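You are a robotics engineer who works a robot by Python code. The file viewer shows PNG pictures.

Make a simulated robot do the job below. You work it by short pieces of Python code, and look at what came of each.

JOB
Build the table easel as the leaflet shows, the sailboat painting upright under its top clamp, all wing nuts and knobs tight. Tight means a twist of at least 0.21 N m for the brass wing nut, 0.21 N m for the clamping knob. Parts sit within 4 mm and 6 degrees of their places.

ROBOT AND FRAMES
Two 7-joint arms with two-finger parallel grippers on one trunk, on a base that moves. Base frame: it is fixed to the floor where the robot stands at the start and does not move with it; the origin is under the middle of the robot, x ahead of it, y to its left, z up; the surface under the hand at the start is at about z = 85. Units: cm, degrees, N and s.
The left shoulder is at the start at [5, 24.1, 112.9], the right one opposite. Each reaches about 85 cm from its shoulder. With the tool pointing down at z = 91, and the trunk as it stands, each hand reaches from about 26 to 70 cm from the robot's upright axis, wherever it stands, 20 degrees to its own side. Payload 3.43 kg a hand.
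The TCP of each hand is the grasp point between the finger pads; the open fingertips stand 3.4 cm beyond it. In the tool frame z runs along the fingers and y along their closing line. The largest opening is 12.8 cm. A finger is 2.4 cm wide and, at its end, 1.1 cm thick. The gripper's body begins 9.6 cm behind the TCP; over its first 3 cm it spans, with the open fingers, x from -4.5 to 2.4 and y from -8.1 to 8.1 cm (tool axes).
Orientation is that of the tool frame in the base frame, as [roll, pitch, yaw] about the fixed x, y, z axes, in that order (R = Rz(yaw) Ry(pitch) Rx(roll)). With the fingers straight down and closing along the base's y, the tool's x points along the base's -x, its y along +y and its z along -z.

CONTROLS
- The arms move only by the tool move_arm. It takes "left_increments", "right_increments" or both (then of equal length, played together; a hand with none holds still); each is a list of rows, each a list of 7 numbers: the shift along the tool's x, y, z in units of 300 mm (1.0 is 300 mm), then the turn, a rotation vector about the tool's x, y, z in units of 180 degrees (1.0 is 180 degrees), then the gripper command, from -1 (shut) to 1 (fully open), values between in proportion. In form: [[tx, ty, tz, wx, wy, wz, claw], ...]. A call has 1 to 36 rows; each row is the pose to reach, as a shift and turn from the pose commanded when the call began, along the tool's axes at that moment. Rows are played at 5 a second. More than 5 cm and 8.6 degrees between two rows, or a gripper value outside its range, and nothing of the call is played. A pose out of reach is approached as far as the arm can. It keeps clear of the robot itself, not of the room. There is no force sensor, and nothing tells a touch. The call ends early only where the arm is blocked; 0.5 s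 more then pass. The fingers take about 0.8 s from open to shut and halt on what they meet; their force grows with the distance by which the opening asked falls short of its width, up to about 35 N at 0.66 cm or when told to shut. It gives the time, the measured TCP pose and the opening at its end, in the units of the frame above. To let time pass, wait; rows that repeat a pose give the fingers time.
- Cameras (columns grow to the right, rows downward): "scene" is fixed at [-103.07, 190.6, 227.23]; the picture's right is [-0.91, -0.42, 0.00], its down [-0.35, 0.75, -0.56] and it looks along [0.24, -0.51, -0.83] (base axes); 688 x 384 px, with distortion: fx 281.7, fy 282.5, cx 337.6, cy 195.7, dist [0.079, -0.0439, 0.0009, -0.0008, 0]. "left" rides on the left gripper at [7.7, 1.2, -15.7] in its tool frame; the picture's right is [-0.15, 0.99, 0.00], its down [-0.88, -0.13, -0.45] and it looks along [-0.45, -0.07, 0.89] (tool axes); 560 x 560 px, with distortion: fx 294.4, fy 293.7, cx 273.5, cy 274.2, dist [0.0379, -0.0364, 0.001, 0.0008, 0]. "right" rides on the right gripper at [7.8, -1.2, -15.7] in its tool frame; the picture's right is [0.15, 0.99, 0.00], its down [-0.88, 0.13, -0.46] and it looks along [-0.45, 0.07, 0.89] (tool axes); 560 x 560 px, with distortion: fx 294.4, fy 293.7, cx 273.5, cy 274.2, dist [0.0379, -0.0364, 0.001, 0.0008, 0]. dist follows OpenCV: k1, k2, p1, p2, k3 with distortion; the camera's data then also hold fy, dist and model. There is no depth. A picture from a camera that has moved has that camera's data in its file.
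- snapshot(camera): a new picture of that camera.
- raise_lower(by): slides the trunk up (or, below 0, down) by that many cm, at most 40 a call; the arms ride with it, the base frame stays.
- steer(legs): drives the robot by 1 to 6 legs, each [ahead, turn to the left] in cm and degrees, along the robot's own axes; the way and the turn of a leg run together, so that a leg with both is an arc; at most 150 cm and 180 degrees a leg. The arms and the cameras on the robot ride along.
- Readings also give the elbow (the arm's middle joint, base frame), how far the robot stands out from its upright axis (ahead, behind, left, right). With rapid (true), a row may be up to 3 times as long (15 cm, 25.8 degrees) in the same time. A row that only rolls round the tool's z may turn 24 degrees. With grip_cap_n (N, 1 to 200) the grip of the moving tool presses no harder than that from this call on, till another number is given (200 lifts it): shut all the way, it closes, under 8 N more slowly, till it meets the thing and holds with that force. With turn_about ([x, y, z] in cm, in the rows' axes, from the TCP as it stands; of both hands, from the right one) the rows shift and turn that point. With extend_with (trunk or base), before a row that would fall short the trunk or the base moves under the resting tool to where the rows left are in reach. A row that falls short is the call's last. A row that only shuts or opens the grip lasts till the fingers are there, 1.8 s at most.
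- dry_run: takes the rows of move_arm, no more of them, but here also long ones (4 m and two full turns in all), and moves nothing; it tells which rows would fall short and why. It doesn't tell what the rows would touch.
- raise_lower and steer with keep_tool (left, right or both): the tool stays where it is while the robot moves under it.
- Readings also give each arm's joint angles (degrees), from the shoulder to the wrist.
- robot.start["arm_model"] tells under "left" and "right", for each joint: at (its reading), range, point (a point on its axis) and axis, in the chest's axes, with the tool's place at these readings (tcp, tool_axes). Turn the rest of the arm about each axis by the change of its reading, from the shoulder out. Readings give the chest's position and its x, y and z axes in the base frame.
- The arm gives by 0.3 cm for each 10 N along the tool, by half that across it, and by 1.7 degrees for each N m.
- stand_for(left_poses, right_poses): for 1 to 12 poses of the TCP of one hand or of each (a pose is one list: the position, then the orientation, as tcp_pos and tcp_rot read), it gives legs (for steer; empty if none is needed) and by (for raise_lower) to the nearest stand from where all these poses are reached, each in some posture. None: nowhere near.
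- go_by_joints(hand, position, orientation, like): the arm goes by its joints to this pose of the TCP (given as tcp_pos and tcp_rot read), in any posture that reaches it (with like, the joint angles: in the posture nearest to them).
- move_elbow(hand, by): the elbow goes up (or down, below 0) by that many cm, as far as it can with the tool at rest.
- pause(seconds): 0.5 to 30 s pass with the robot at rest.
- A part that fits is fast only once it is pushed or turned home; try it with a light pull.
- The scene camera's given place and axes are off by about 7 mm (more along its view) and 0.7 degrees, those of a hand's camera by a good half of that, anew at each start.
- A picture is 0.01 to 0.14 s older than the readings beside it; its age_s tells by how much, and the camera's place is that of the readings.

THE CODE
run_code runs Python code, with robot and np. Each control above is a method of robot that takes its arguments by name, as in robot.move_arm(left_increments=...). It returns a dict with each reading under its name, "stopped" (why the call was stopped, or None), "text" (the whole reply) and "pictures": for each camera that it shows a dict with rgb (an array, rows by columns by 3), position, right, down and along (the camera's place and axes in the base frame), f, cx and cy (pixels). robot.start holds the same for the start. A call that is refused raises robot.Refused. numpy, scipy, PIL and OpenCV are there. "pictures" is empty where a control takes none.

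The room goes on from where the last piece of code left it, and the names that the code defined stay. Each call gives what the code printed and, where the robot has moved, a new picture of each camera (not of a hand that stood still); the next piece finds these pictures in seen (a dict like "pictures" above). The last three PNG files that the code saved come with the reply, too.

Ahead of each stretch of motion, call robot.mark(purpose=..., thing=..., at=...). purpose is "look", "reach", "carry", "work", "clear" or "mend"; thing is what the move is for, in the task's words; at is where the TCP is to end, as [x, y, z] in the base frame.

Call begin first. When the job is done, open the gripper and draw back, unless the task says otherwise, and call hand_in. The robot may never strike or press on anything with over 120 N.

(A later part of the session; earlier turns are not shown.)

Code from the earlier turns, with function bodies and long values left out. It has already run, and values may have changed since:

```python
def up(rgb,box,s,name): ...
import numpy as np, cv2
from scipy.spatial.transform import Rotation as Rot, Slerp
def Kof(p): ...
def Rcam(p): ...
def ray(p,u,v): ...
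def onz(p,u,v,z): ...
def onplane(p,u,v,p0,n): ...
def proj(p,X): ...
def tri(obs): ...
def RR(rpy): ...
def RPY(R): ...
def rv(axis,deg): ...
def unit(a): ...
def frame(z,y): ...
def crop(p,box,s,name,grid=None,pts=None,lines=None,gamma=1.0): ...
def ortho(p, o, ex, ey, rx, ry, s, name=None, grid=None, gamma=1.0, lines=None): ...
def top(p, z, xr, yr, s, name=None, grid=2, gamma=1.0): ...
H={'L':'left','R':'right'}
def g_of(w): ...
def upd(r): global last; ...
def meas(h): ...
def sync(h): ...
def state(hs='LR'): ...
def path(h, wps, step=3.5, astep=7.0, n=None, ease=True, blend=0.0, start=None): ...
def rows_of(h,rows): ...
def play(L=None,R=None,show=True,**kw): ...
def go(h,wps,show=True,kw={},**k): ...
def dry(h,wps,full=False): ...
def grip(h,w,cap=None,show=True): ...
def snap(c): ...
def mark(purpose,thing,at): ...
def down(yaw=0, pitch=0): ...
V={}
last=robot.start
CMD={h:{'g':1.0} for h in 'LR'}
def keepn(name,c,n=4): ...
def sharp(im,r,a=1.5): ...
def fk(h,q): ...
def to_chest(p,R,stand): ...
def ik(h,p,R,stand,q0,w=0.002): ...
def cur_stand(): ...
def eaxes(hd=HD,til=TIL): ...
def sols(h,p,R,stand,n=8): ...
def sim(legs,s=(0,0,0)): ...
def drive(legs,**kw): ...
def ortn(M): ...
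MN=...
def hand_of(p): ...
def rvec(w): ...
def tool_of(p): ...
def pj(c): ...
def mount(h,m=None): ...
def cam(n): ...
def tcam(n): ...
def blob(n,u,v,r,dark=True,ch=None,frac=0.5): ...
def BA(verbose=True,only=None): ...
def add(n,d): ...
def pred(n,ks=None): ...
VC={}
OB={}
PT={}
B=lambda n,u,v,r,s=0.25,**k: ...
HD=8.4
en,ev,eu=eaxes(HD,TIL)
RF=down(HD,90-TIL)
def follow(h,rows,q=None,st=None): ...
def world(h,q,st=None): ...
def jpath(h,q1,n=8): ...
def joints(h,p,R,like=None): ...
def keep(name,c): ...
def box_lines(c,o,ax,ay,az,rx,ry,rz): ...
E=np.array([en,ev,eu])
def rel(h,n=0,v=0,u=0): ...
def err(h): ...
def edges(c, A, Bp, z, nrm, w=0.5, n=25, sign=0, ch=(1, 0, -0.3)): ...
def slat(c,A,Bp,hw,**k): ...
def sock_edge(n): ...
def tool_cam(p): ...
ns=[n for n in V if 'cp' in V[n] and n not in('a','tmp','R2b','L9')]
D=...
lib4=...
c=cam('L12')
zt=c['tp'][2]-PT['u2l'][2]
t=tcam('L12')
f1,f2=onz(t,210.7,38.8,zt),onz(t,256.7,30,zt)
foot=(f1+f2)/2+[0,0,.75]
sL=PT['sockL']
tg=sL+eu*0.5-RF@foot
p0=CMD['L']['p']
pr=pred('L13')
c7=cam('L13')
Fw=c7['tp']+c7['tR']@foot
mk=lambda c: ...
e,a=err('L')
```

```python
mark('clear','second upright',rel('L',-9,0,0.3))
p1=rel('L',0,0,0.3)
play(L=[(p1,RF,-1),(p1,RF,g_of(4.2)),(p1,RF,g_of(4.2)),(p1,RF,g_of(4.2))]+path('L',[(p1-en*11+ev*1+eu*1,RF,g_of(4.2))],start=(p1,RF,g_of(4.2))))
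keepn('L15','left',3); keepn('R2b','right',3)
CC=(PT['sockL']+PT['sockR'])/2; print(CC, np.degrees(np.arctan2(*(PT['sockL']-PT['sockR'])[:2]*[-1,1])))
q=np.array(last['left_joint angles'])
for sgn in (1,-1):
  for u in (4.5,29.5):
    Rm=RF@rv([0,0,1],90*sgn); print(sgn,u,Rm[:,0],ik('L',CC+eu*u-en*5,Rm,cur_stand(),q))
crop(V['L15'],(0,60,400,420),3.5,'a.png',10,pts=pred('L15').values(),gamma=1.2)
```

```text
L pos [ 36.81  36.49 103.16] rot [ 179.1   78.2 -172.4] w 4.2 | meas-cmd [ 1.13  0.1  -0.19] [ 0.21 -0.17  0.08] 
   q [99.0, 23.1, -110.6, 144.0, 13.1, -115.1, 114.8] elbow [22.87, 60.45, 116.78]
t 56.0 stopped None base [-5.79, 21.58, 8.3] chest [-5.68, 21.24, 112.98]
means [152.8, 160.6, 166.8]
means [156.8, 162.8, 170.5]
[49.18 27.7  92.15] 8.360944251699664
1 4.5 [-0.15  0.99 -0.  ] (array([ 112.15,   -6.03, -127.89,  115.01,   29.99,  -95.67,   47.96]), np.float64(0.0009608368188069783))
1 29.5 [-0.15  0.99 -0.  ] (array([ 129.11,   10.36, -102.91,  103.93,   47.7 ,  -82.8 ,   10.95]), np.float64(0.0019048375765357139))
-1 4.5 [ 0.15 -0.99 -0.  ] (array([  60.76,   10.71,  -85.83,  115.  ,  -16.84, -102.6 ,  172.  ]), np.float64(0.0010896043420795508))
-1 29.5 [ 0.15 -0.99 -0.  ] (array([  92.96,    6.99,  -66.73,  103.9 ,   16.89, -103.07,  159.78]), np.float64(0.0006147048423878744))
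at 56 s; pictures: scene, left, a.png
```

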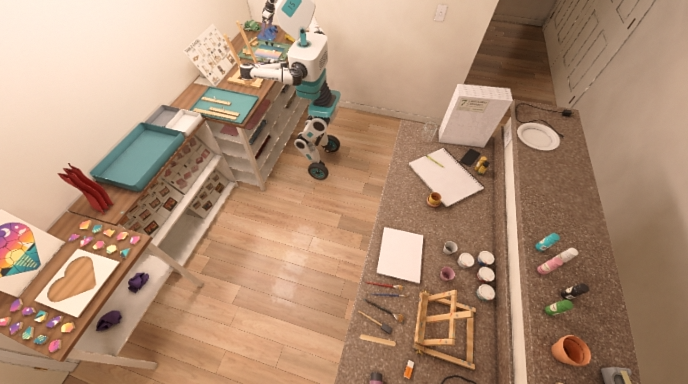

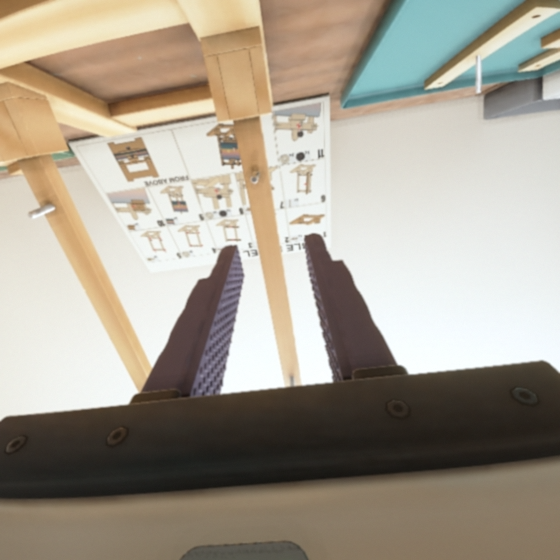

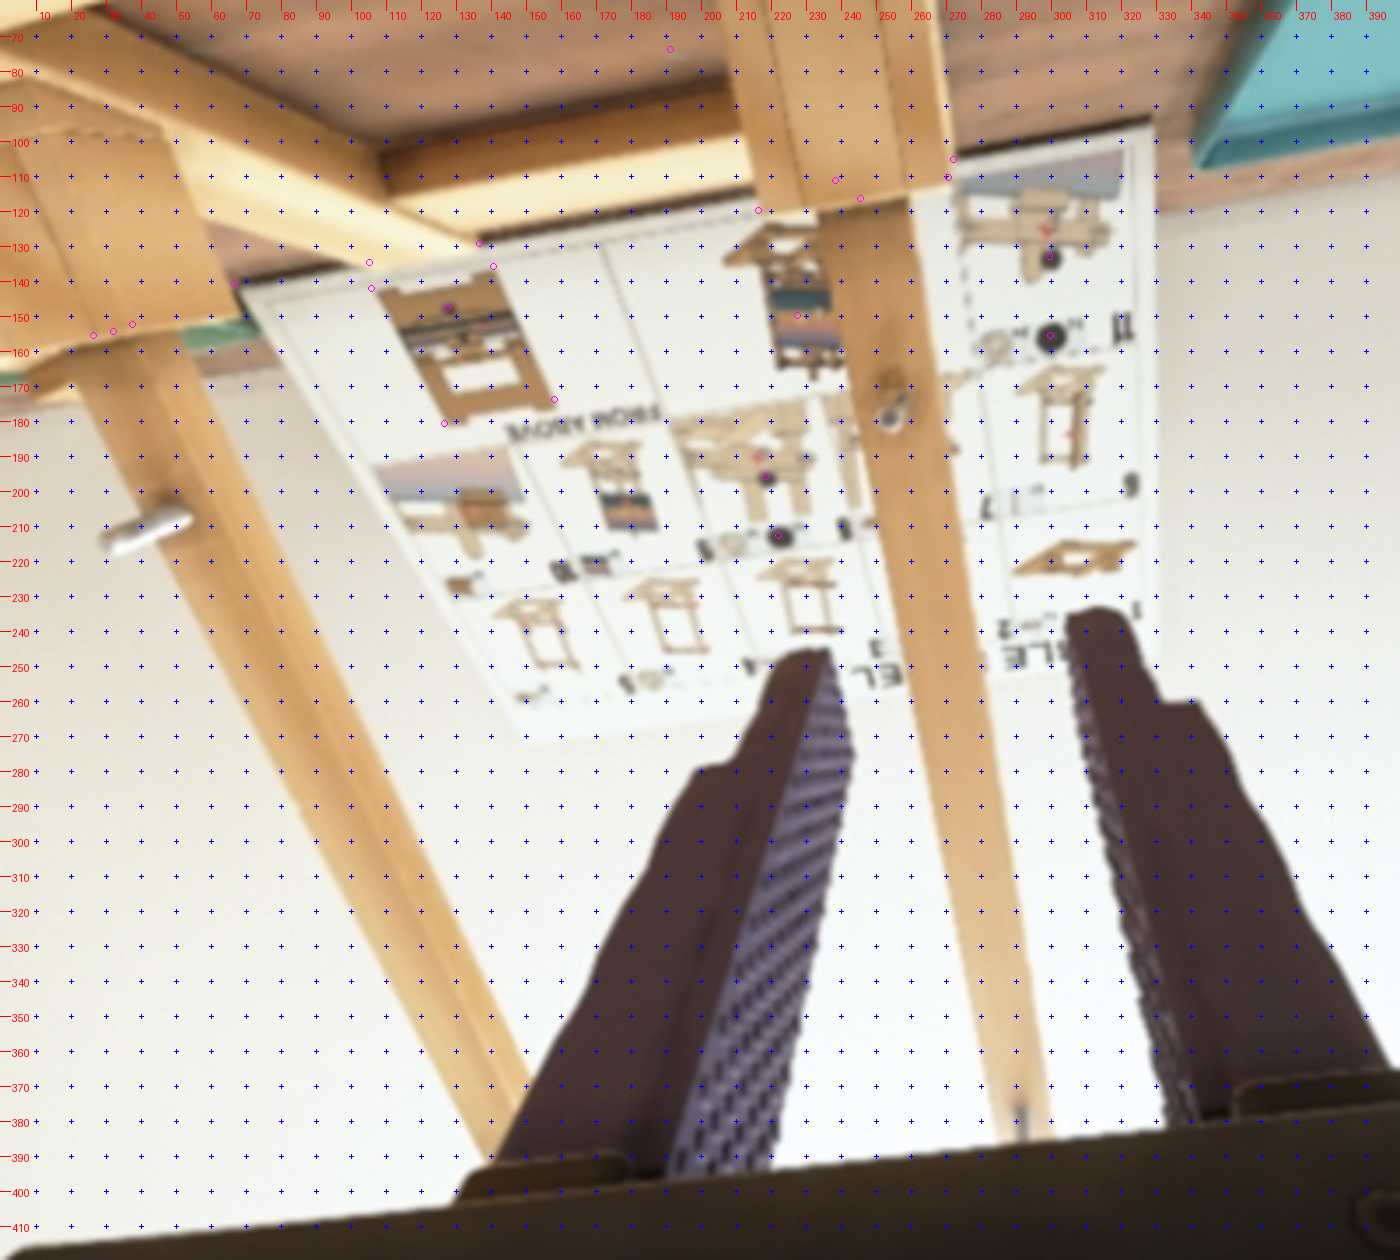

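```python
V['L15']['loaded']=True
pr=pred('L15')
add('L15',{k:B('L15',*pr[k],r) for k,r in (('lk',5.5),('lK',7),('l8',6),('l8s',4.5))}); add('L15',{'sLfi':(216.7,121.3),'sLfo':(271,111.7),'lcR':(67,141.5)})
for n,k in [('L3','c2'),('L11','c2'),('L2','c1'),('L3','c1')]:
    try: slat(cam(n),PT[k+'n'],PT[k+'n']+(PT[k+'f']-PT[k+'n'])*(.45 if k=='c2' else 1),1.42,w=.3)
    except Exception as ex: print(ex)
slat(cam('L3'),PT['mn'],PT['mn']+(PT['mf']-PT['mn'])*.6,1.42,w=.3)
print('c2 stud tip',tri([(cam('L3'),473.3,182.7),(cam('L11'),496,308),(cam('L12'),526,329)]))
print('c1 stud tip',tri([(cam('L1'),556,222.7),(cam('L2'),316.5,315.5),(cam('L15'),478.5,91.5)]))
crop(V['L12'],(430,90,560,380),4,'a.png',10,gamma=1.5)
crop(V['L15'],(410,0,560,130),7,'b.png',10,gamma=1.2)
crop(V['R2b'],(420,140,560,380),5,'c.png',10,gamma=1.2)
```

```text
width 2.85 heading 8.66 [35.16 70.83 86.6 ] [43.6  72.12 86.6 ] 25
width 2.82 heading 8.69 [35.16 70.83 86.6 ] [43.6  72.12 86.6 ] 25
width 2.92 heading 9.54 [47.93 63.69 86.6 ] [66.64 66.83 86.6 ] 25
width 2.92 heading 9.64 [47.94 63.64 86.6 ] [66.64 66.82 86.6 ] 20
width 2.86 heading 9.53 [38.71 75.57 86.4 ] [53.45 78.04 86.45] 25
c2 stud tip (array([44.5 , 72.25, 90.53]), [0.0, 0.02, 0.02])
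c1 stud tip (array([57.11, 65.2 , 90.59]), [0.06, 0.06, 0.04])
at 56 s; pictures: a.png, b.png, c.png
```

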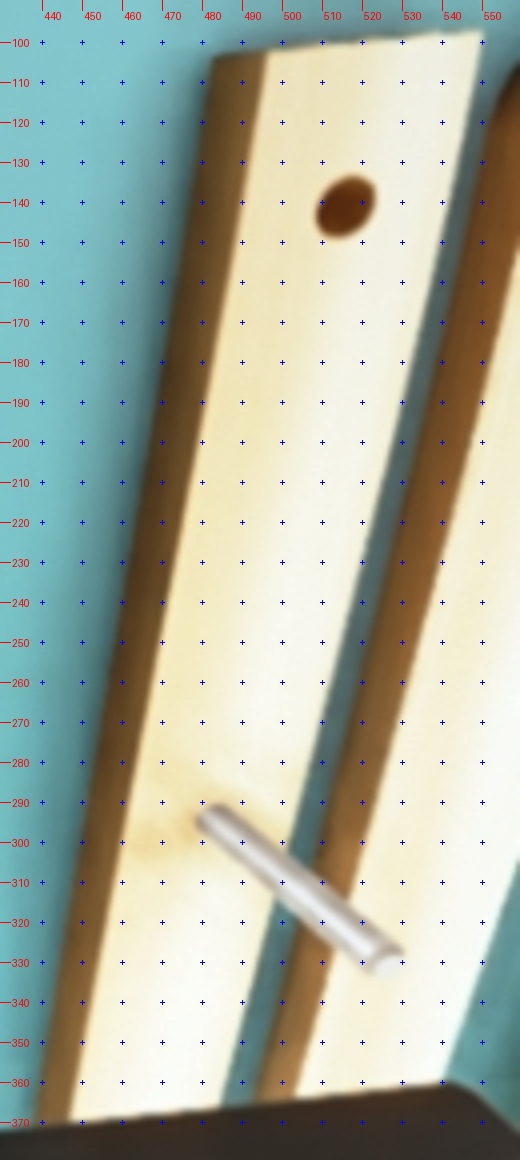

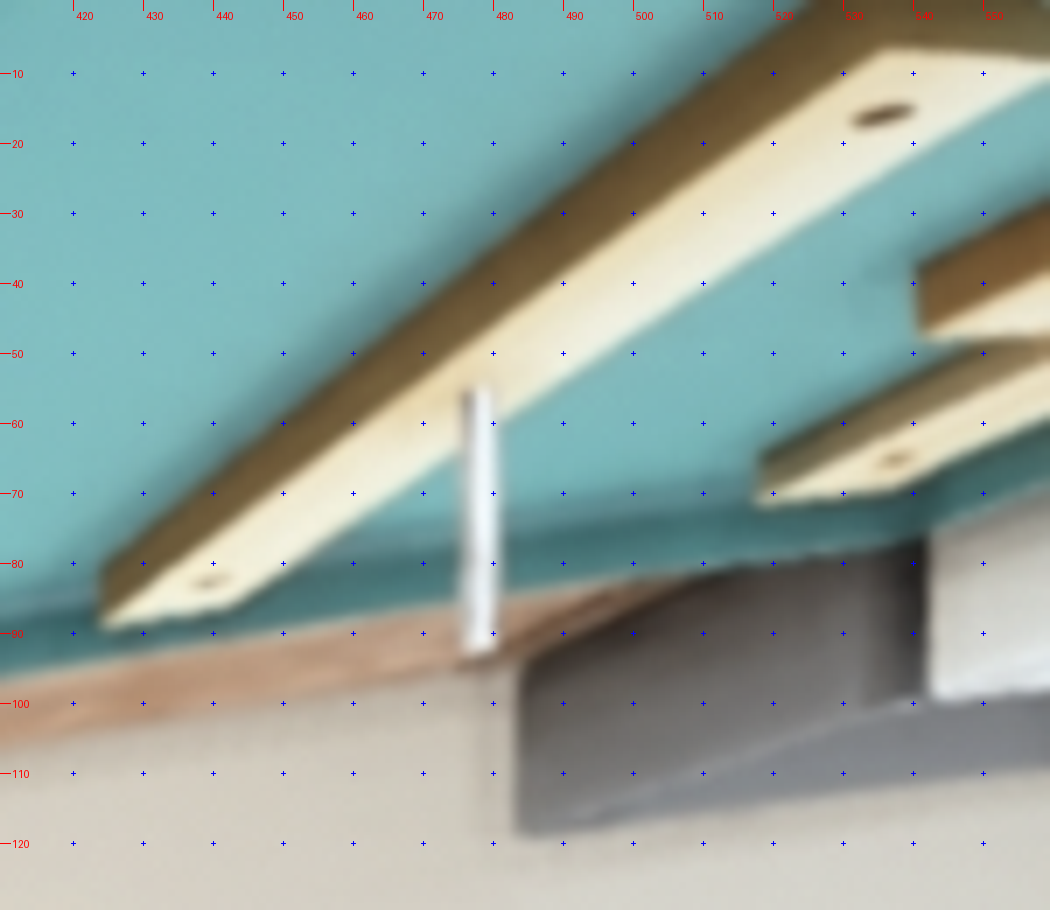

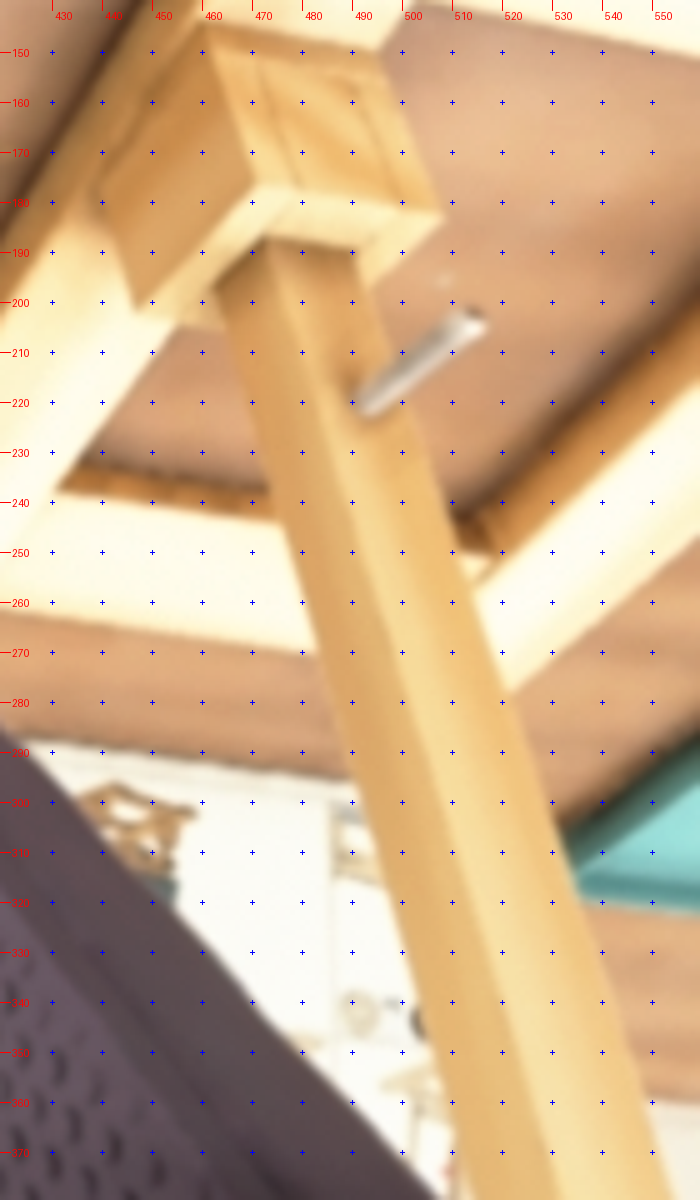

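```python
add('L15',{'c1n':(535.8,16,.4),'c1f':(439.7,82.7,.5),'mf':(537.5,65.2,.5),'sRl':(30.7,214.3,.6),'sLl':B('L15',253.7,178.7,4,.4)})
add('R2',{'sRl':(513.5,203.7,.6)}); add('L10',{'sRl':(265.7,194.7,.6)})
BA(only=['sock','c','m','sRl'])
CC=(PT['sockL']+PT['sockR'])/2
def toE(X): return E@(np.array(X)-CC)
def frE(n,v,u): return CC+en*n+ev*v+eu*u
print('sRl',toE(PT['sRl']))
print('sLl',toE(onplane(cam('L15'),*OB['sLl']['L15'][:2],frE(-3.5,0,0),en)))
c=cam('L12'); a=onz(c,496,102.5,PT['c2n'][2]); o_,d_=ray(c,482.5,104); tt=(a[1]-o_[1])/d_[1]; print('thick',a,o_+d_*tt)
gp=(PT['c2n']+PT['c2f'])/2; hd=np.degrees(np.arctan2(*(PT['c2f']-PT['c2n'])[1::-1])); gp[2]=PT['c2n'][2]+2.45; print(gp,hd)
dry('L',[([37,48,104],down(9,55),None),([42,66,101],down(9,15),None),(gp+[0,0,7],down(hd),None),(gp,None,None)])
```

```text
rms px 0.19 finger [1.16 0.06 3.24] res [ 0.25 -0.    0.18  0.32  0.19 -0.19  0.12 -0.1  -0.04 -0.22 -0.14 -0.04  0.25  0.26 -0.37 -0.34 -0.13 -0.   -0.04  0.06 -0.08  0.1 ]
L [-0.14  0.1   1.11  0.23  0.06  0.23] [0.03 0.02 0.03 0.04 0.06 0.04]
R [-0.15  0.32  0.44 -0.08  0.07 -0.22] [0.04 0.03 0.05 0.07 0.09 0.05]
  R0 [-0.03  0.02  0.01  0.02  0.01  0.01]
  R1 [ 0.02  0.06  0.03  0.03 -0.01  0.01]
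  R2 [ 0.04 -0.03 -0.01 -0.03  0.   -0.03]
  leaf1 [-0.04 -0.   -0.05  0.    0.02 -0.  ]
c1f [66.63 66.83 86.6 ] [0.06 0.05 0.05]
c1n [47.92 63.69 86.6 ] [0.03 0.03 0.05]
c2f [53.91 73.7  86.6 ] [0.05 0.05 0.05]
c2n [35.15 70.83 86.6 ] [0.03 0.04 0.05]
mf [63.34 79.75 86.4 ] [0.1  0.09 0.1 ]
mn [38.71 75.56 86.41] [0.04 0.06 0.08]
sRl [48.33 17.94 97.16] [0.05 0.04 0.04]
sockL [47.78 37.07 92.18] [0.03 0.02 0.04]
sockR [50.53 18.33 92.18] [0.04 0.03 0.04]
sRl [-3.23 -9.53  4.4 ]
sLl [-3.5   9.54  4.25]
thick [33.4  69.14 86.6 ] [33.42 69.14 85.49]
[44.53 72.26 89.05] 8.68323324985761
left hand would fall short: row 1, 2 (row 1: joint 4, 6 at its end (1 is at the shoulder); short by 11.4 cm and 22.0 degrees; another posture of the arm reaches the last pose; with extend_with the robot looks for a place from which the rows are in reach)
at 56 s; pictures: scene
```

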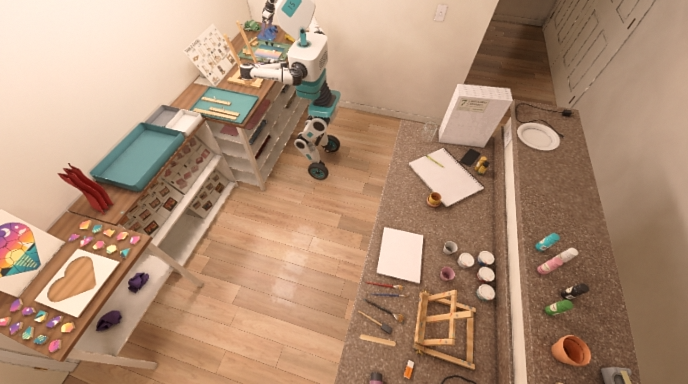

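```python
def dryrows(h,rows):
    r=robot.dry_run(**{H[h]+'_increments':rows_of(h,rows[:36])}); print(r['text'][:400]); return r['every row is in reach']
for w in ([([40.5,42,103],down(9,62),None),([44,54,102],down(9,38),None),([44.5,68,99],down(9,8),None)],):
    rows=path('L',w+[(gp+[0,0,6.5],down(hd),g_of(3.5)),(gp+[0,0,2.0],None,None)],blend=.8); print(len(rows))
    dryrows('L',rows); follow('L',rows[::2])
```

```text
16
every row is in reach
[ 36.6  37.5 103.3] [  97.   27. -106.  144.   16. -113.  111.] 0.58
[ 40.2  42.1 103. ] [101.  42. -98. 140.  33. -93.  99.] 0.0
[ 42.2  47.8 102.5] [103.  54. -94. 131.  50. -80.  82.] 0.0
[ 43.8  53.8 101.9] [104.  59. -92. 118.  67. -77.  63.] 0.0
[ 44.2  59.6 100.8] [103.  60. -91. 103.  81. -80.  45.] 0.0
[44.4 65.5 99.5] [102.  56. -91.  84.  90. -88.  28.] 0.0
[44.5 70.7 96.7] [100.  50. -93.  63.  93. -94.  14.] 0.0
[44.5 72.3 92.1] [ 95.  48. -94.  57.  93. -92.   9.] 0.0
at 56 s; pictures: scene
```

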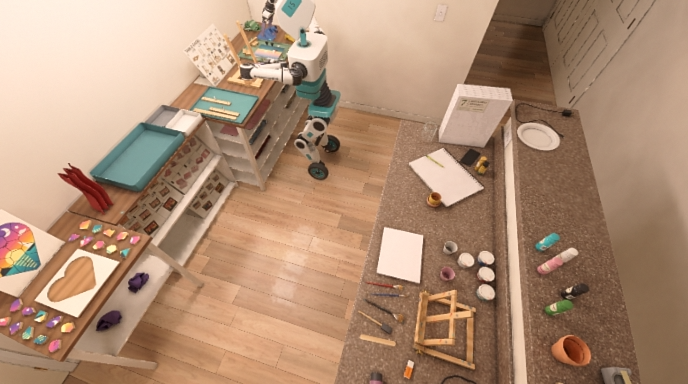

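```python
mark('reach','lower crossbar',gp)
play(L=rows)
keepn('L16','left',3)
pr=pred('L16'); print({k:v.round(1).tolist() for k,v in pr.items()})
crop(V['L16'],(170,0,400,400),3.4,'a.png',10,pts=pr.values(),gamma=1.5)
```

```text
L pos [45.68 72.18 90.73] rot [ 180.    -0.2 -171.2] w 3.49 | meas-cmd [ 1.15 -0.08 -0.32] [-0.03  0.2   0.12] 
   q [96.3, 45.5, -100.4, 52.9, 97.1, -88.1, 7.7] elbow [15.61, 69.75, 115.09]
t 59.5 stopped None base [-5.79, 21.58, 8.3] chest [-5.66, 21.24, 112.99]
means [177.3, 174.9, 174.4]
{'c1n': [155.1, 278.8], 'c2f': [291.7, 344.7], 'c2n': [248.1, 63.0], 'mn': [332.0, 138.4]}
at 60 s; pictures: scene, left, a.png
```

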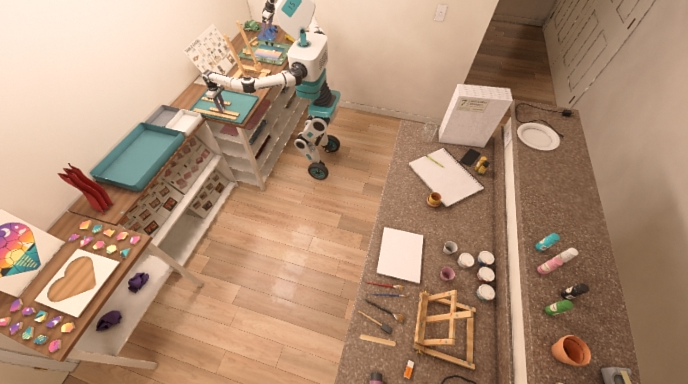

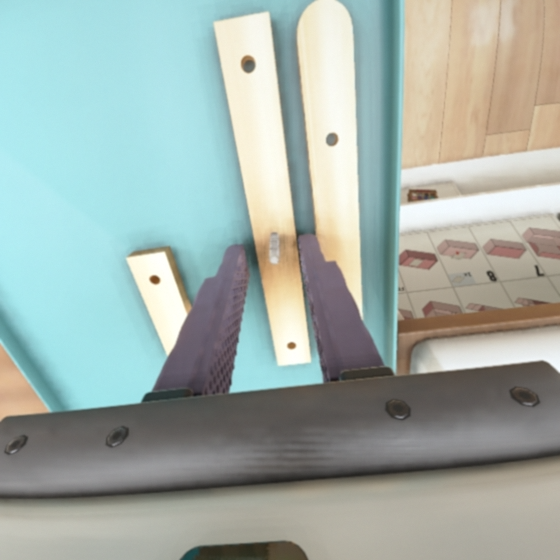

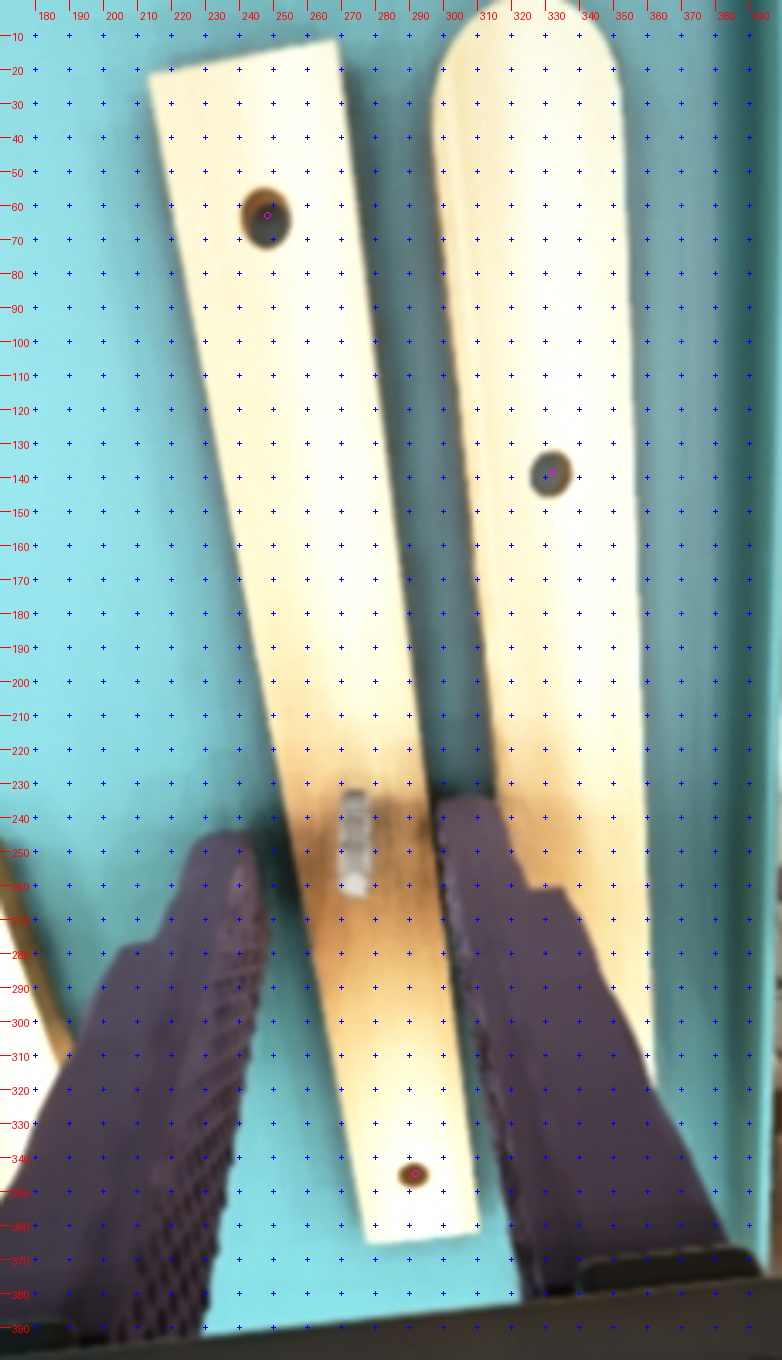

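```python
V['L16']['loaded']=True
add('L16',{'c2n':(247.8,63.7,.3),'c2f':B('L16',291.3,345,7),'mn':B('L16',331.7,139,11),'c1n':B('L16',155,279,8)})
BA(only=['c','m'])
c=cam('L16'); print(c['tp'],VC['L16']); CMD['L']['p']=c['tp'].copy()
CMD['L']['R']=Rot.from_rotvec(np.radians([0.08,0.02,0.1])).as_matrix()@CMD['L']['R']
gp=(PT['c2n']+PT['c2f'])/2; hd=np.degrees(np.arctan2(*(PT['c2f']-PT['c2n'])[1::-1])); gp[2]=PT['c2n'][2]+2.5; print(gp,hd)
go('L',[(gp+[0,0,0.9],down(hd),None),(gp,None,None)],n=4)
grip('L',0)
keepn('L17','left',3)
pr=pred('L17'); print({k:v.round(1).tolist() for k,v in pr.items()})
crop(V['L17'],(170,0,400,400),3.4,'a.png',10,pts=pr.values(),gamma=1.5)
```

```text
rms px 0.19 finger [1.16 0.06 3.25] res [ 0.26 -0.02  0.19  0.31  0.19 -0.17  0.12 -0.08 -0.05 -0.23 -0.15 -0.05  0.25  0.27 -0.37 -0.34 -0.13 -0.01 -0.04  0.07 -0.07  0.11]
L [-0.14  0.1   1.11  0.23  0.07  0.24] [0.03 0.02 0.03 0.04 0.06 0.04]
R [-0.16  0.32  0.44 -0.08  0.07 -0.22] [0.04 0.03 0.05 0.07 0.09 0.05]
  R0 [-0.03  0.02  0.01  0.02  0.01  0.01]
  R1 [ 0.02  0.06  0.03  0.03 -0.01  0.01]
  R2 [ 0.04 -0.03 -0.01 -0.03  0.   -0.03]
  leaf1 [-0.05 -0.01 -0.05  0.    0.02  0.  ]
c1f [66.62 66.82 86.61] [0.06 0.04 0.04]
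c1n [47.91 63.68 86.61] [0.03 0.03 0.04]
c2f [53.91 73.67 86.62] [0.04 0.04 0.04]
c2n [35.16 70.83 86.61] [0.03 0.03 0.04]
mf [63.34 79.73 86.41] [0.1  0.09 0.09]
mn [38.71 75.55 86.42] [0.03 0.04 0.06]
[45.67 72.18 90.7 ] [-0.03  0.02 -0.02  0.    0.    0.01]
[44.53 72.25 89.11] 8.620946250559795
L pos [44.61 72.22 89.19] rot [ 180.    -0.1 -171.1] w 3.51 | meas-cmd [ 0.08 -0.03  0.08] [-0.02  0.1   0.28] 
   q [96.6, 48.1, -103.4, 57.5, 98.3, -85.4, 9.3] elbow [14.53, 70.62, 114.89]
t 60.7 stopped None base [-5.79, 21.58, 8.3] chest [-5.67, 21.23, 112.92]
L pos [44.6  72.24 89.17] rot [-179.9   -0.1 -171.6] w 2.67 | meas-cmd [ 0.07 -0.01  0.06] [-0.11  0.08 -0.22] 
   q [96.6, 48.2, -103.4, 57.5, 98.3, -85.4, 8.8] elbow [14.53, 70.62, 114.89]
t 61.5 stopped None base [-5.79, 21.58, 8.3] chest [-5.67, 21.24, 112.92]
means [163.5, 180.4, 182.2]
{'c1n': [148.7, 304.9], 'c2f': [291.7, 369.6], 'c2n': [243.0, 85.8], 'mn': [332.3, 162.2]}
at 62 s; pictures: scene, left, a.png
```

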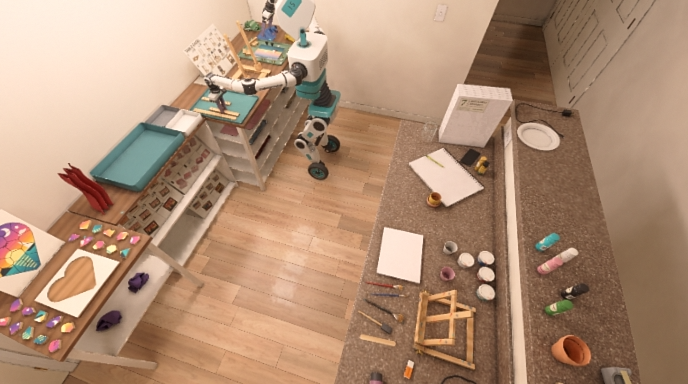

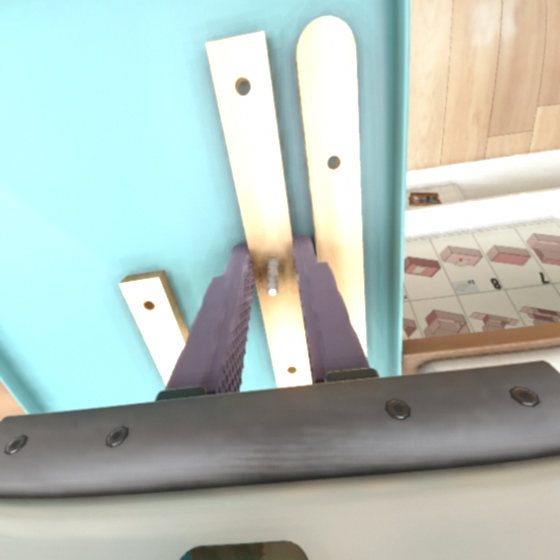

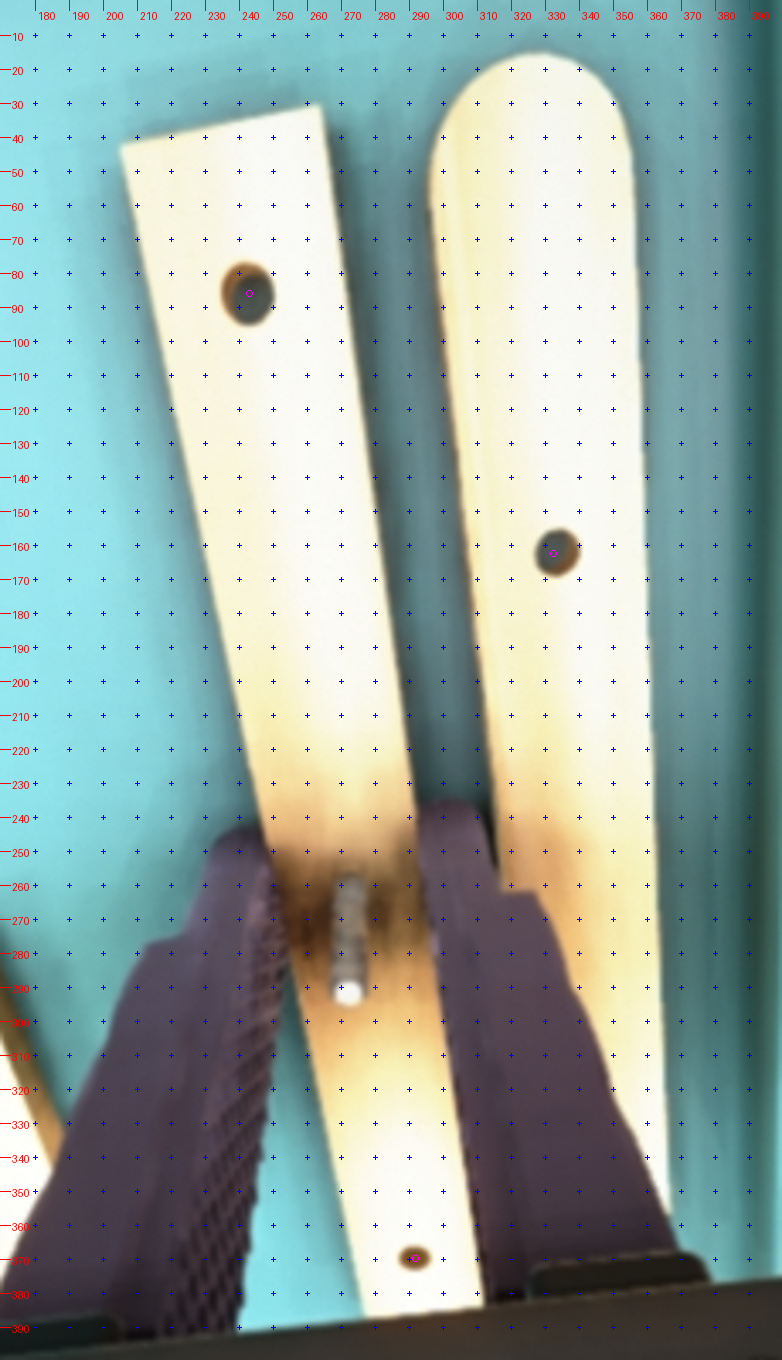

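```python
add('L17',{'mn':B('L17',333.5,162,11),'c1n':B('L17',149,305,8)}); BA(verbose=False)
c=cam('L17'); zt=c['tp'][2]-PT['c2n'][2]; t=tcam('L17')
hA=onz(t,242.7,85.9,zt); hB=onz(t,*blob('L17',291.7,369.5,7),zt); print(zt,hA,hB,np.linalg.norm(hA-hB))
def segd(P,a,b):
    a=np.array(a,float);b=np.array(b,float); t=np.clip((P-a)@(b-a)/((b-a)@(b-a)),0,1); return np.linalg.norm(P-a-t[:,None]*(b-a),axis=1)
def boxpts(rx,ry,rz,s=1.0):
    g=[np.linspace(r[0],r[1],max(2,int(abs(r[1]-r[0])/s)+1)) for r in (rx,ry,rz)]; return np.array(np.meshgrid(*g)).reshape(3,-1).T
def handpts(w,h='L'):
    sy=1 if h=='L' else -1
    return np.vstack([boxpts((-1.2,1.2),(s*w/2,s*(w/2+1.15)),(0,3.4)) for s in (1,-1)]+[boxpts((-1.2,1.2),(s*w/2,s*(w/2+2.6)),(-9.6,0)) for s in (1,-1)]+[boxpts((-4.5,2.4),(-8.1,8.1),(-16,-9.6),2),boxpts((4,10),(sy*1.2-2.5,sy*1.2+2.5),(-19,-14),2)])
OBS={}
def easel_obs():
    for s,k in((1,'L'),(-1,'R')):
        OBS['up'+k]=(frE(.2,9.5*s,0),frE(1.2,9.5*s,32),1.35); OBS['sock'+k]=(frE(0,9.5*s,-4),frE(0,9.5*s,-1.2),2.7)
        OBS['stl'+k]=(frE(-3.2,9.5*s,4.4),frE(0,9.5*s,4.4),.3); OBS['stu'+k]=(frE(-2.3,9.5*s,29.4),frE(0,9.5*s,29.4),.3)
easel_obs()
def clear(h,rows,held=None,skip=()):
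    out=[]
    for p,R,g in rows:
        w=(g+1)*6.4; Pn=handpts(max(w,last[H[h]+'_gripper_width']) if g<=-1 else w,h)
        if held is not None: Pn=np.vstack([Pn,held])
        W=p+Pn@R.T; ds={k:segd(W,a,b).min()-r for k,(a,b,r) in OBS.items() if k not in skip}; k=min(ds,key=ds.get)
        out.append((k,round(ds[k],1),round(W[:,2].min(),1)))
    print(' '.join('%s:%s/%s'%o for o in out))
bar=boxpts((-11.5,11.5),(-1.4,1.4),(2.5,3.7))
RB=down(HD,76.5)@rv([0,0,1],90)
mid=(hA+hB)/2+[0,0,1.2]
tg=frE(-3.23-1.5,0,4.38)-RB@mid; print(tg)
p0=CMD['L']['p']
rows=path('L',[(p0+[0,0,6],None,None),([41,62,101],down(9,15)@rv([0,0,1],30),None),([38.5,46,102],down(-5,45)@rv([0,0,1],65),None),([38.5,33,100.5],down(5,68)@rv([0,0,1],87),None),(tg-en*2,RB,None),(tg,RB,None)],blend=.8)
print(len(rows)); dryrows('L',rows); clear('L',rows,bar); follow('L',rows[::2]);
```

```text
2.5098259805695733 [ 9.49 -0.05  2.51] [-9.46  0.02  2.51] 18.949370701964185
[41.92 26.62 98.33]
24
every row is in reach
upL:25.8/87.1 upL:25.6/90.1 upL:24.1/91.8 upL:21.8/92.4 upL:19.9/93.0 upL:18.6/93.7 upL:17.8/94.3 upL:16.0/94.4 upL:13.1/94.2 upL:10.5/94.0 upL:7.9/94.0 upL:5.7/94.0 upL:4.2/94.1 upL:3.3/94.4 upL:3.6/94.7 stlL:4.8/95.0 stlL:4.4/95.5 stlL:4.1/95.9 stlL:4.0/96.5 stlL:4.0/96.8 stlL:3.7/95.4 stlL:3.2/93.8 stlR:2.4/92.9 stlR:1.2/92.7
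[44.5 72.2 90.8] [  98.   48. -103.   57.   98.  -87.    9.] 0.0
[44.  70.8 95.9] [ 104.   50. -102.   64.   98.  -91.    9.] 0.0
[42.6 66.8 98.2] [ 108.   56. -100.   81.   95.  -89.   10.] 0.0
[ 41.3  62.7 100.5] [110.  59. -99.  95.  93. -87.   8.] 0.0
[ 40.5  58.9 101.2] [111.  61. -98. 107.  88. -83.   7.] 0.0
[ 39.9  55.1 101.4] [112.  62. -97. 117.  81. -79.   7.] 0.0
[ 39.3  51.4 101.7] [111.  62. -97. 126.  74. -75.   6.] 0.0
[ 38.8  47.6 101.9] [110.  62. -98. 133.  66. -71.   4.] 0.0
[ 38.5  42.7 101.6] [ 108.   52. -100.  139.   50.  -76.   13.] 0.0
[ 38.5  36.8 100.9] [ 104.   33. -104.  141.   33.  -93.   25.] 0.0
[39.  30.8 99.9] [ 101.   14. -110.  133.   24. -107.   30.] 0.0
[40.8 26.5 98.6] [  97.    2. -113.  122.   20. -111.   32.] 0.0
at 62 s; pictures: scene
```

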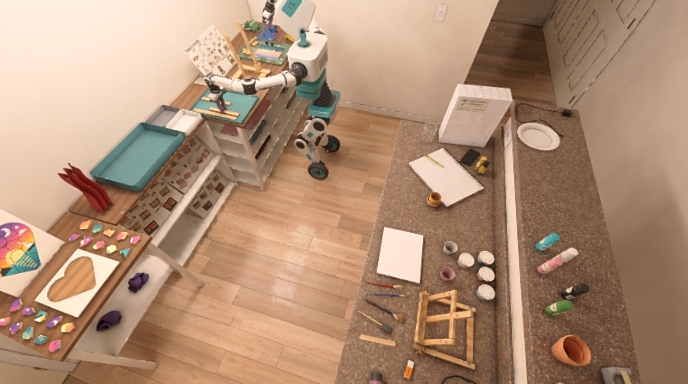

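```python
mark('carry','lower crossbar',tg+en*4.3)
rows=path('L',[(p0+[0,0,6],None,None),([41,62,101],down(9,15)@rv([0,0,1],30),None),([38.5,46,102],down(-5,45)@rv([0,0,1],65),None),([38.8,33,101.5],down(5,68)@rv([0,0,1],87),None),(tg-en*1+eu*2.6,RB,None)],blend=.8)
if dryrows('L',rows):
    play(L=rows)
    keepn('L18','left',4); keepn('R2b','right',3)
    pr=pred('L18'); print({k:v.round(1).tolist() for k,v in pr.items()})
    crop(V['L18'],(100,20,330,200),6,'a.png',10,pts=pr.values(),gamma=1.0)
    crop(V['L18'],(200,280,340,400),8,'b.png',10,pts=pr.values(),gamma=1.0)
```

```text
every row is in reach
at 62 s; pictures: scene
```

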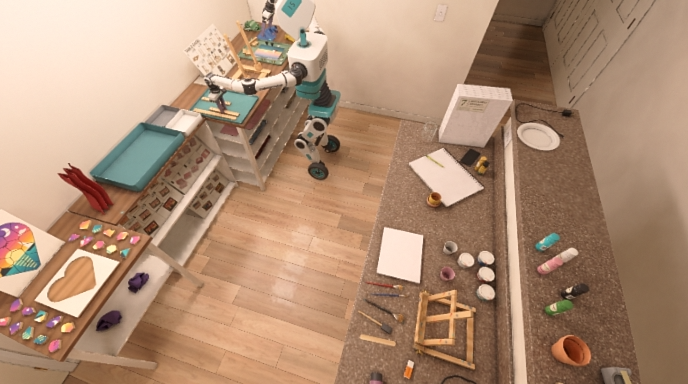

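```python
def dryrows(h,rows):
    r=robot.dry_run(**{H[h]+'_increments':rows_of(h,rows[:36])}); ok='every row is in reach' in r['text']
    if not ok: print(r['text'][:500])
    return ok
if dryrows('L',rows):
    play(L=rows)
    keepn('L18','left',4); keepn('R2b','right',3)
    pr=pred('L18'); print({k:v.round(1).tolist() for k,v in pr.items()})
    crop(V['L18'],(100,20,330,200),6,'a.png',10,pts=pr.values(),gamma=1.0)
    crop(V['L18'],(200,280,340,400),8,'b.png',10,pts=pr.values(),gamma=1.0)
```

```text
L pos [ 41.34  26.63 101.24] rot [103.4   0.2  98.6] w 2.69 | meas-cmd [-0.14  0.08  0.16] [-0.18 -0.13  0.2 ] 
   q [102.3, 2.9, -110.9, 123.2, 24.6, -109.4, 31.5] elbow [26.11, 50.16, 118.86]
t 66.5 stopped None base [-5.79, 21.58, 8.3] chest [-5.67, 21.26, 112.85]
means [165.3, 167.3, 174.9, 158.3]
means [156.0, 169.9, 161.2]
{'bLi': [208.2, 139.9], 'bLo': [198.9, 99.4], 'bRi': [231.6, 242.1], 'bRo': [237.5, 268.6], 'railRi': [92.5, 387.6], 'sLfi': [158.9, 148.0], 'sLfo': [137.5, 76.6], 'sRbo': [227.4, 329.1], 'sRfi': [210.7, 319.8], 'sRfo': [220.8, 354.3], 'sockL': [160.2, 114.6], 'sockR': [219.9, 324.4], 'spot1': [146.9, 223.7], 'spot2': [167.8, 181.7], 'lK': [260.5, 65.8], 'la1': [284.7, 261.6], 'la2': [279.5, 232.6], 'la3': [244.1, 241.1], 'la4': [250.1, 270.3], 'lab': [254.7, 254.1], 'lcR': [249.8, 299.1], 'lk': [235.0, 66.8], 'lsun': [255.1, 158.1], 'l8': [324.6, 171.6], 'l8s': [304.5, 173.9], 'sRl': [260.5, 341.6]}
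at 67 s; pictures: scene, left, a.png, b.png
```

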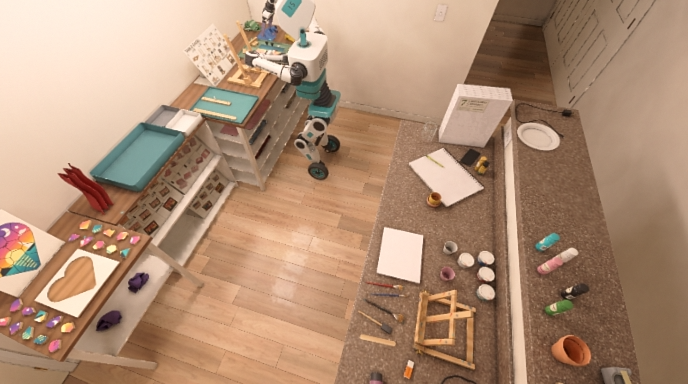

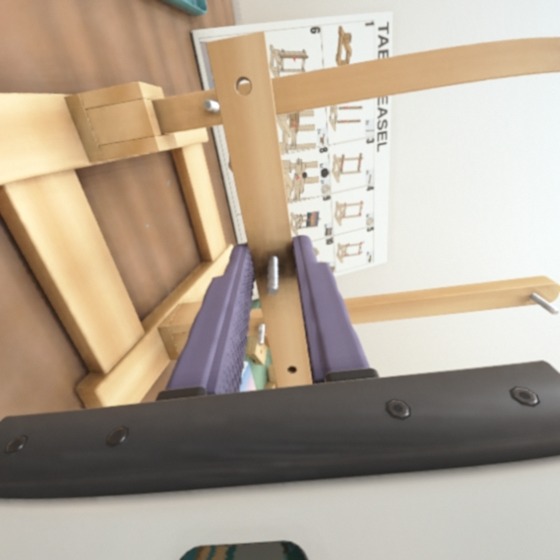

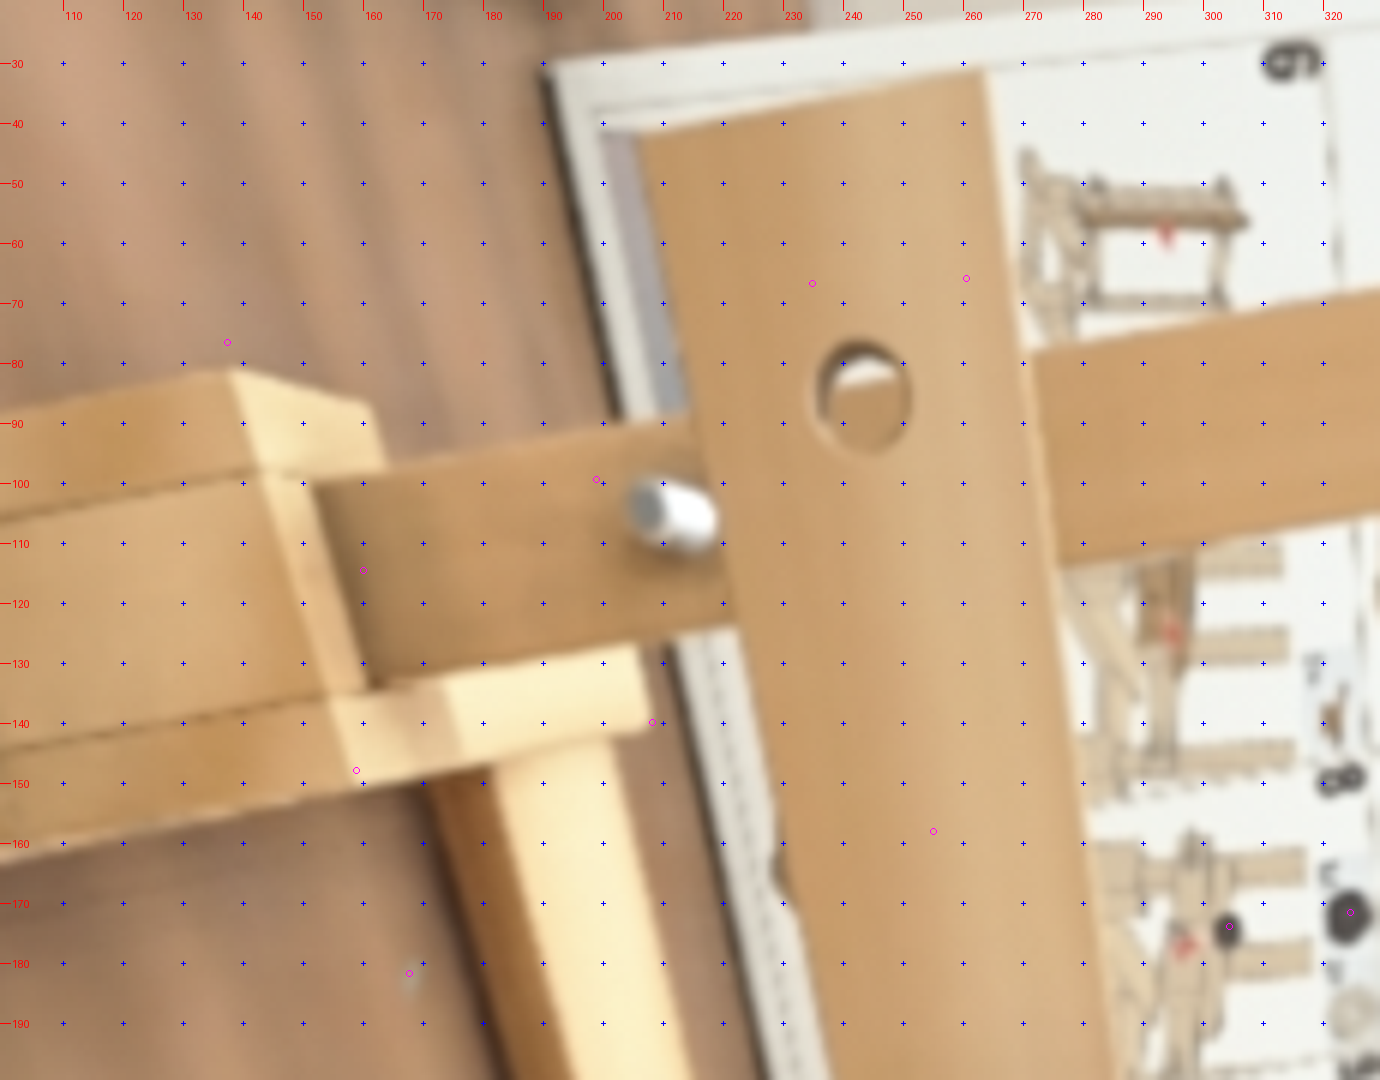

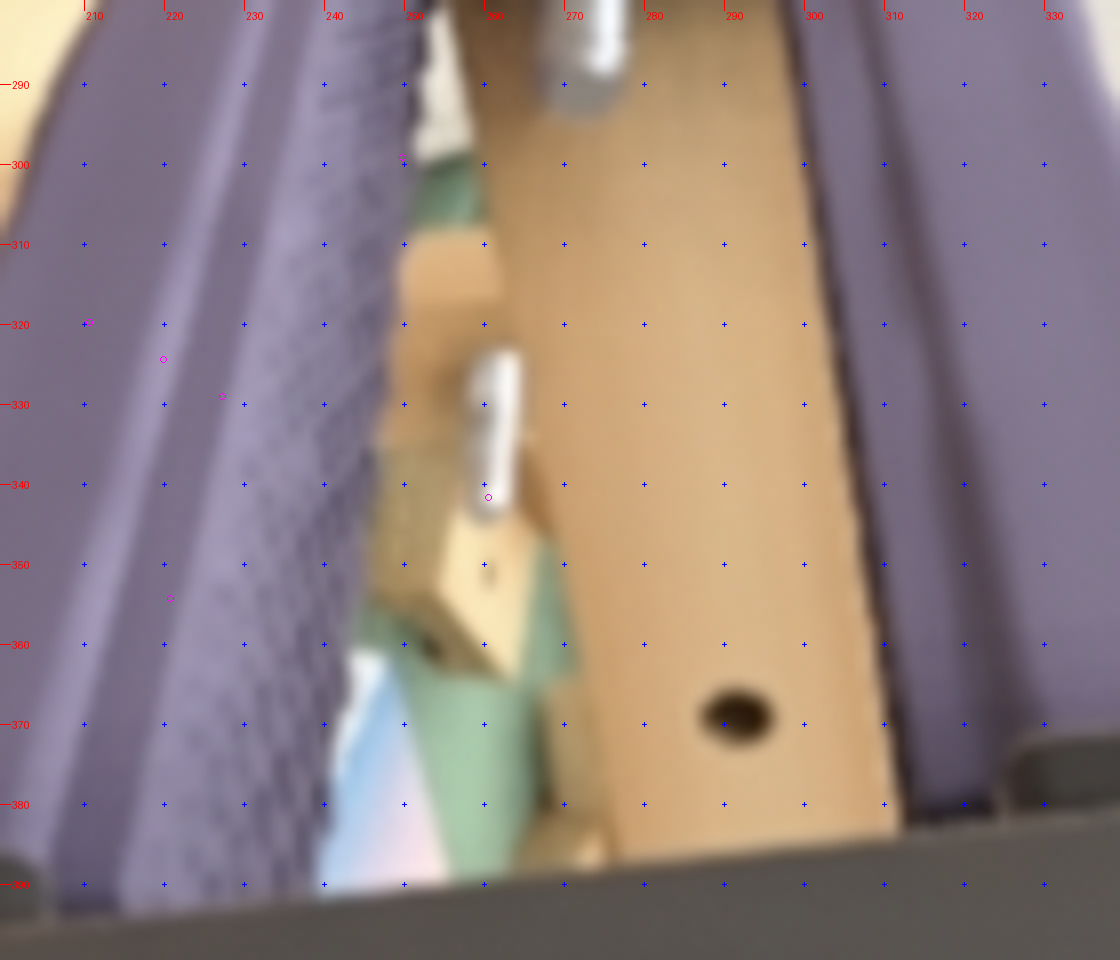

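```python
V['L18']['loaded']=True
add('L18',{'sLfi':(158.7,150.8),'sLfo':(138,80.7),'bLi':(208,141),'l8':B('L18',324.3,172.3,7),'l8s':B('L18',304.2,174.7,4.5),'sLl':(207,104.3,.4),'sRl':(260,342.5,.6),'spot2':(167.7,183,.8)})
BA(only=['sock','sRl','sLl','sLf'])
print(VC['L18'], cam('L18')['tp']-V['L18']['cp'])
CC=(PT['sockL']+PT['sockR'])/2
print('sRl',toE(PT['sRl']),'sLl',toE(PT['sLl']))
crop(V['L18'],(330,0,560,350),4,'a.png',10,gamma=1.0)
crop(V['L18'],(0,70,260,420),4,'b.png',10,pts=pred('L18').values(),gamma=1.0)
crop(V['R2b'],(420,140,560,380),5,'c.png',10,gamma=1.2)
```

```text
rms px 0.19 finger [1.17 0.07 3.31] res [ 0.26  0.02  0.2   0.34  0.38 -0.15  0.3  -0.06 -0.04 -0.24 -0.15 -0.03  0.26  0.27 -0.35 -0.31  0.14 -0.   -0.09  0.12 -0.12  0.16]
L [-0.11  0.1   1.12  0.21  0.06  0.24] [0.03 0.02 0.03 0.03 0.04 0.04]
R [-0.13  0.31  0.46 -0.08  0.07 -0.22] [0.04 0.03 0.05 0.07 0.09 0.05]
  R0 [-0.03  0.02  0.01  0.01  0.01  0.01]
  R1 [ 0.02  0.06  0.03  0.03 -0.01  0.01]
  R2 [ 0.04 -0.03 -0.01 -0.03  0.   -0.03]
  leaf1 [-0.05 -0.01 -0.05 -0.    0.02 -0.  ]
sLfi [46.11 34.68 92.55] [0.04 0.02 0.03]
sLfo [45.51 38.85 92.55] [0.03 0.02 0.03]
sLl [45.54 36.77 97.02] [0.11 0.03 0.04]
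sRl [48.31 17.94 97.13] [0.05 0.04 0.04]
sockL [47.76 37.06 92.16] [0.03 0.02 0.03]
sockR [50.51 18.32 92.16] [0.04 0.03 0.03]
[-0.02  0.08  0.01  0.01  0.01 -0.  ] [-0.22  0.15  0.16]
sRl [-3.22 -9.52  4.4 ] sLl [-3.19  9.51  4.29]
at 67 s; pictures: a.png, b.png, c.png
```

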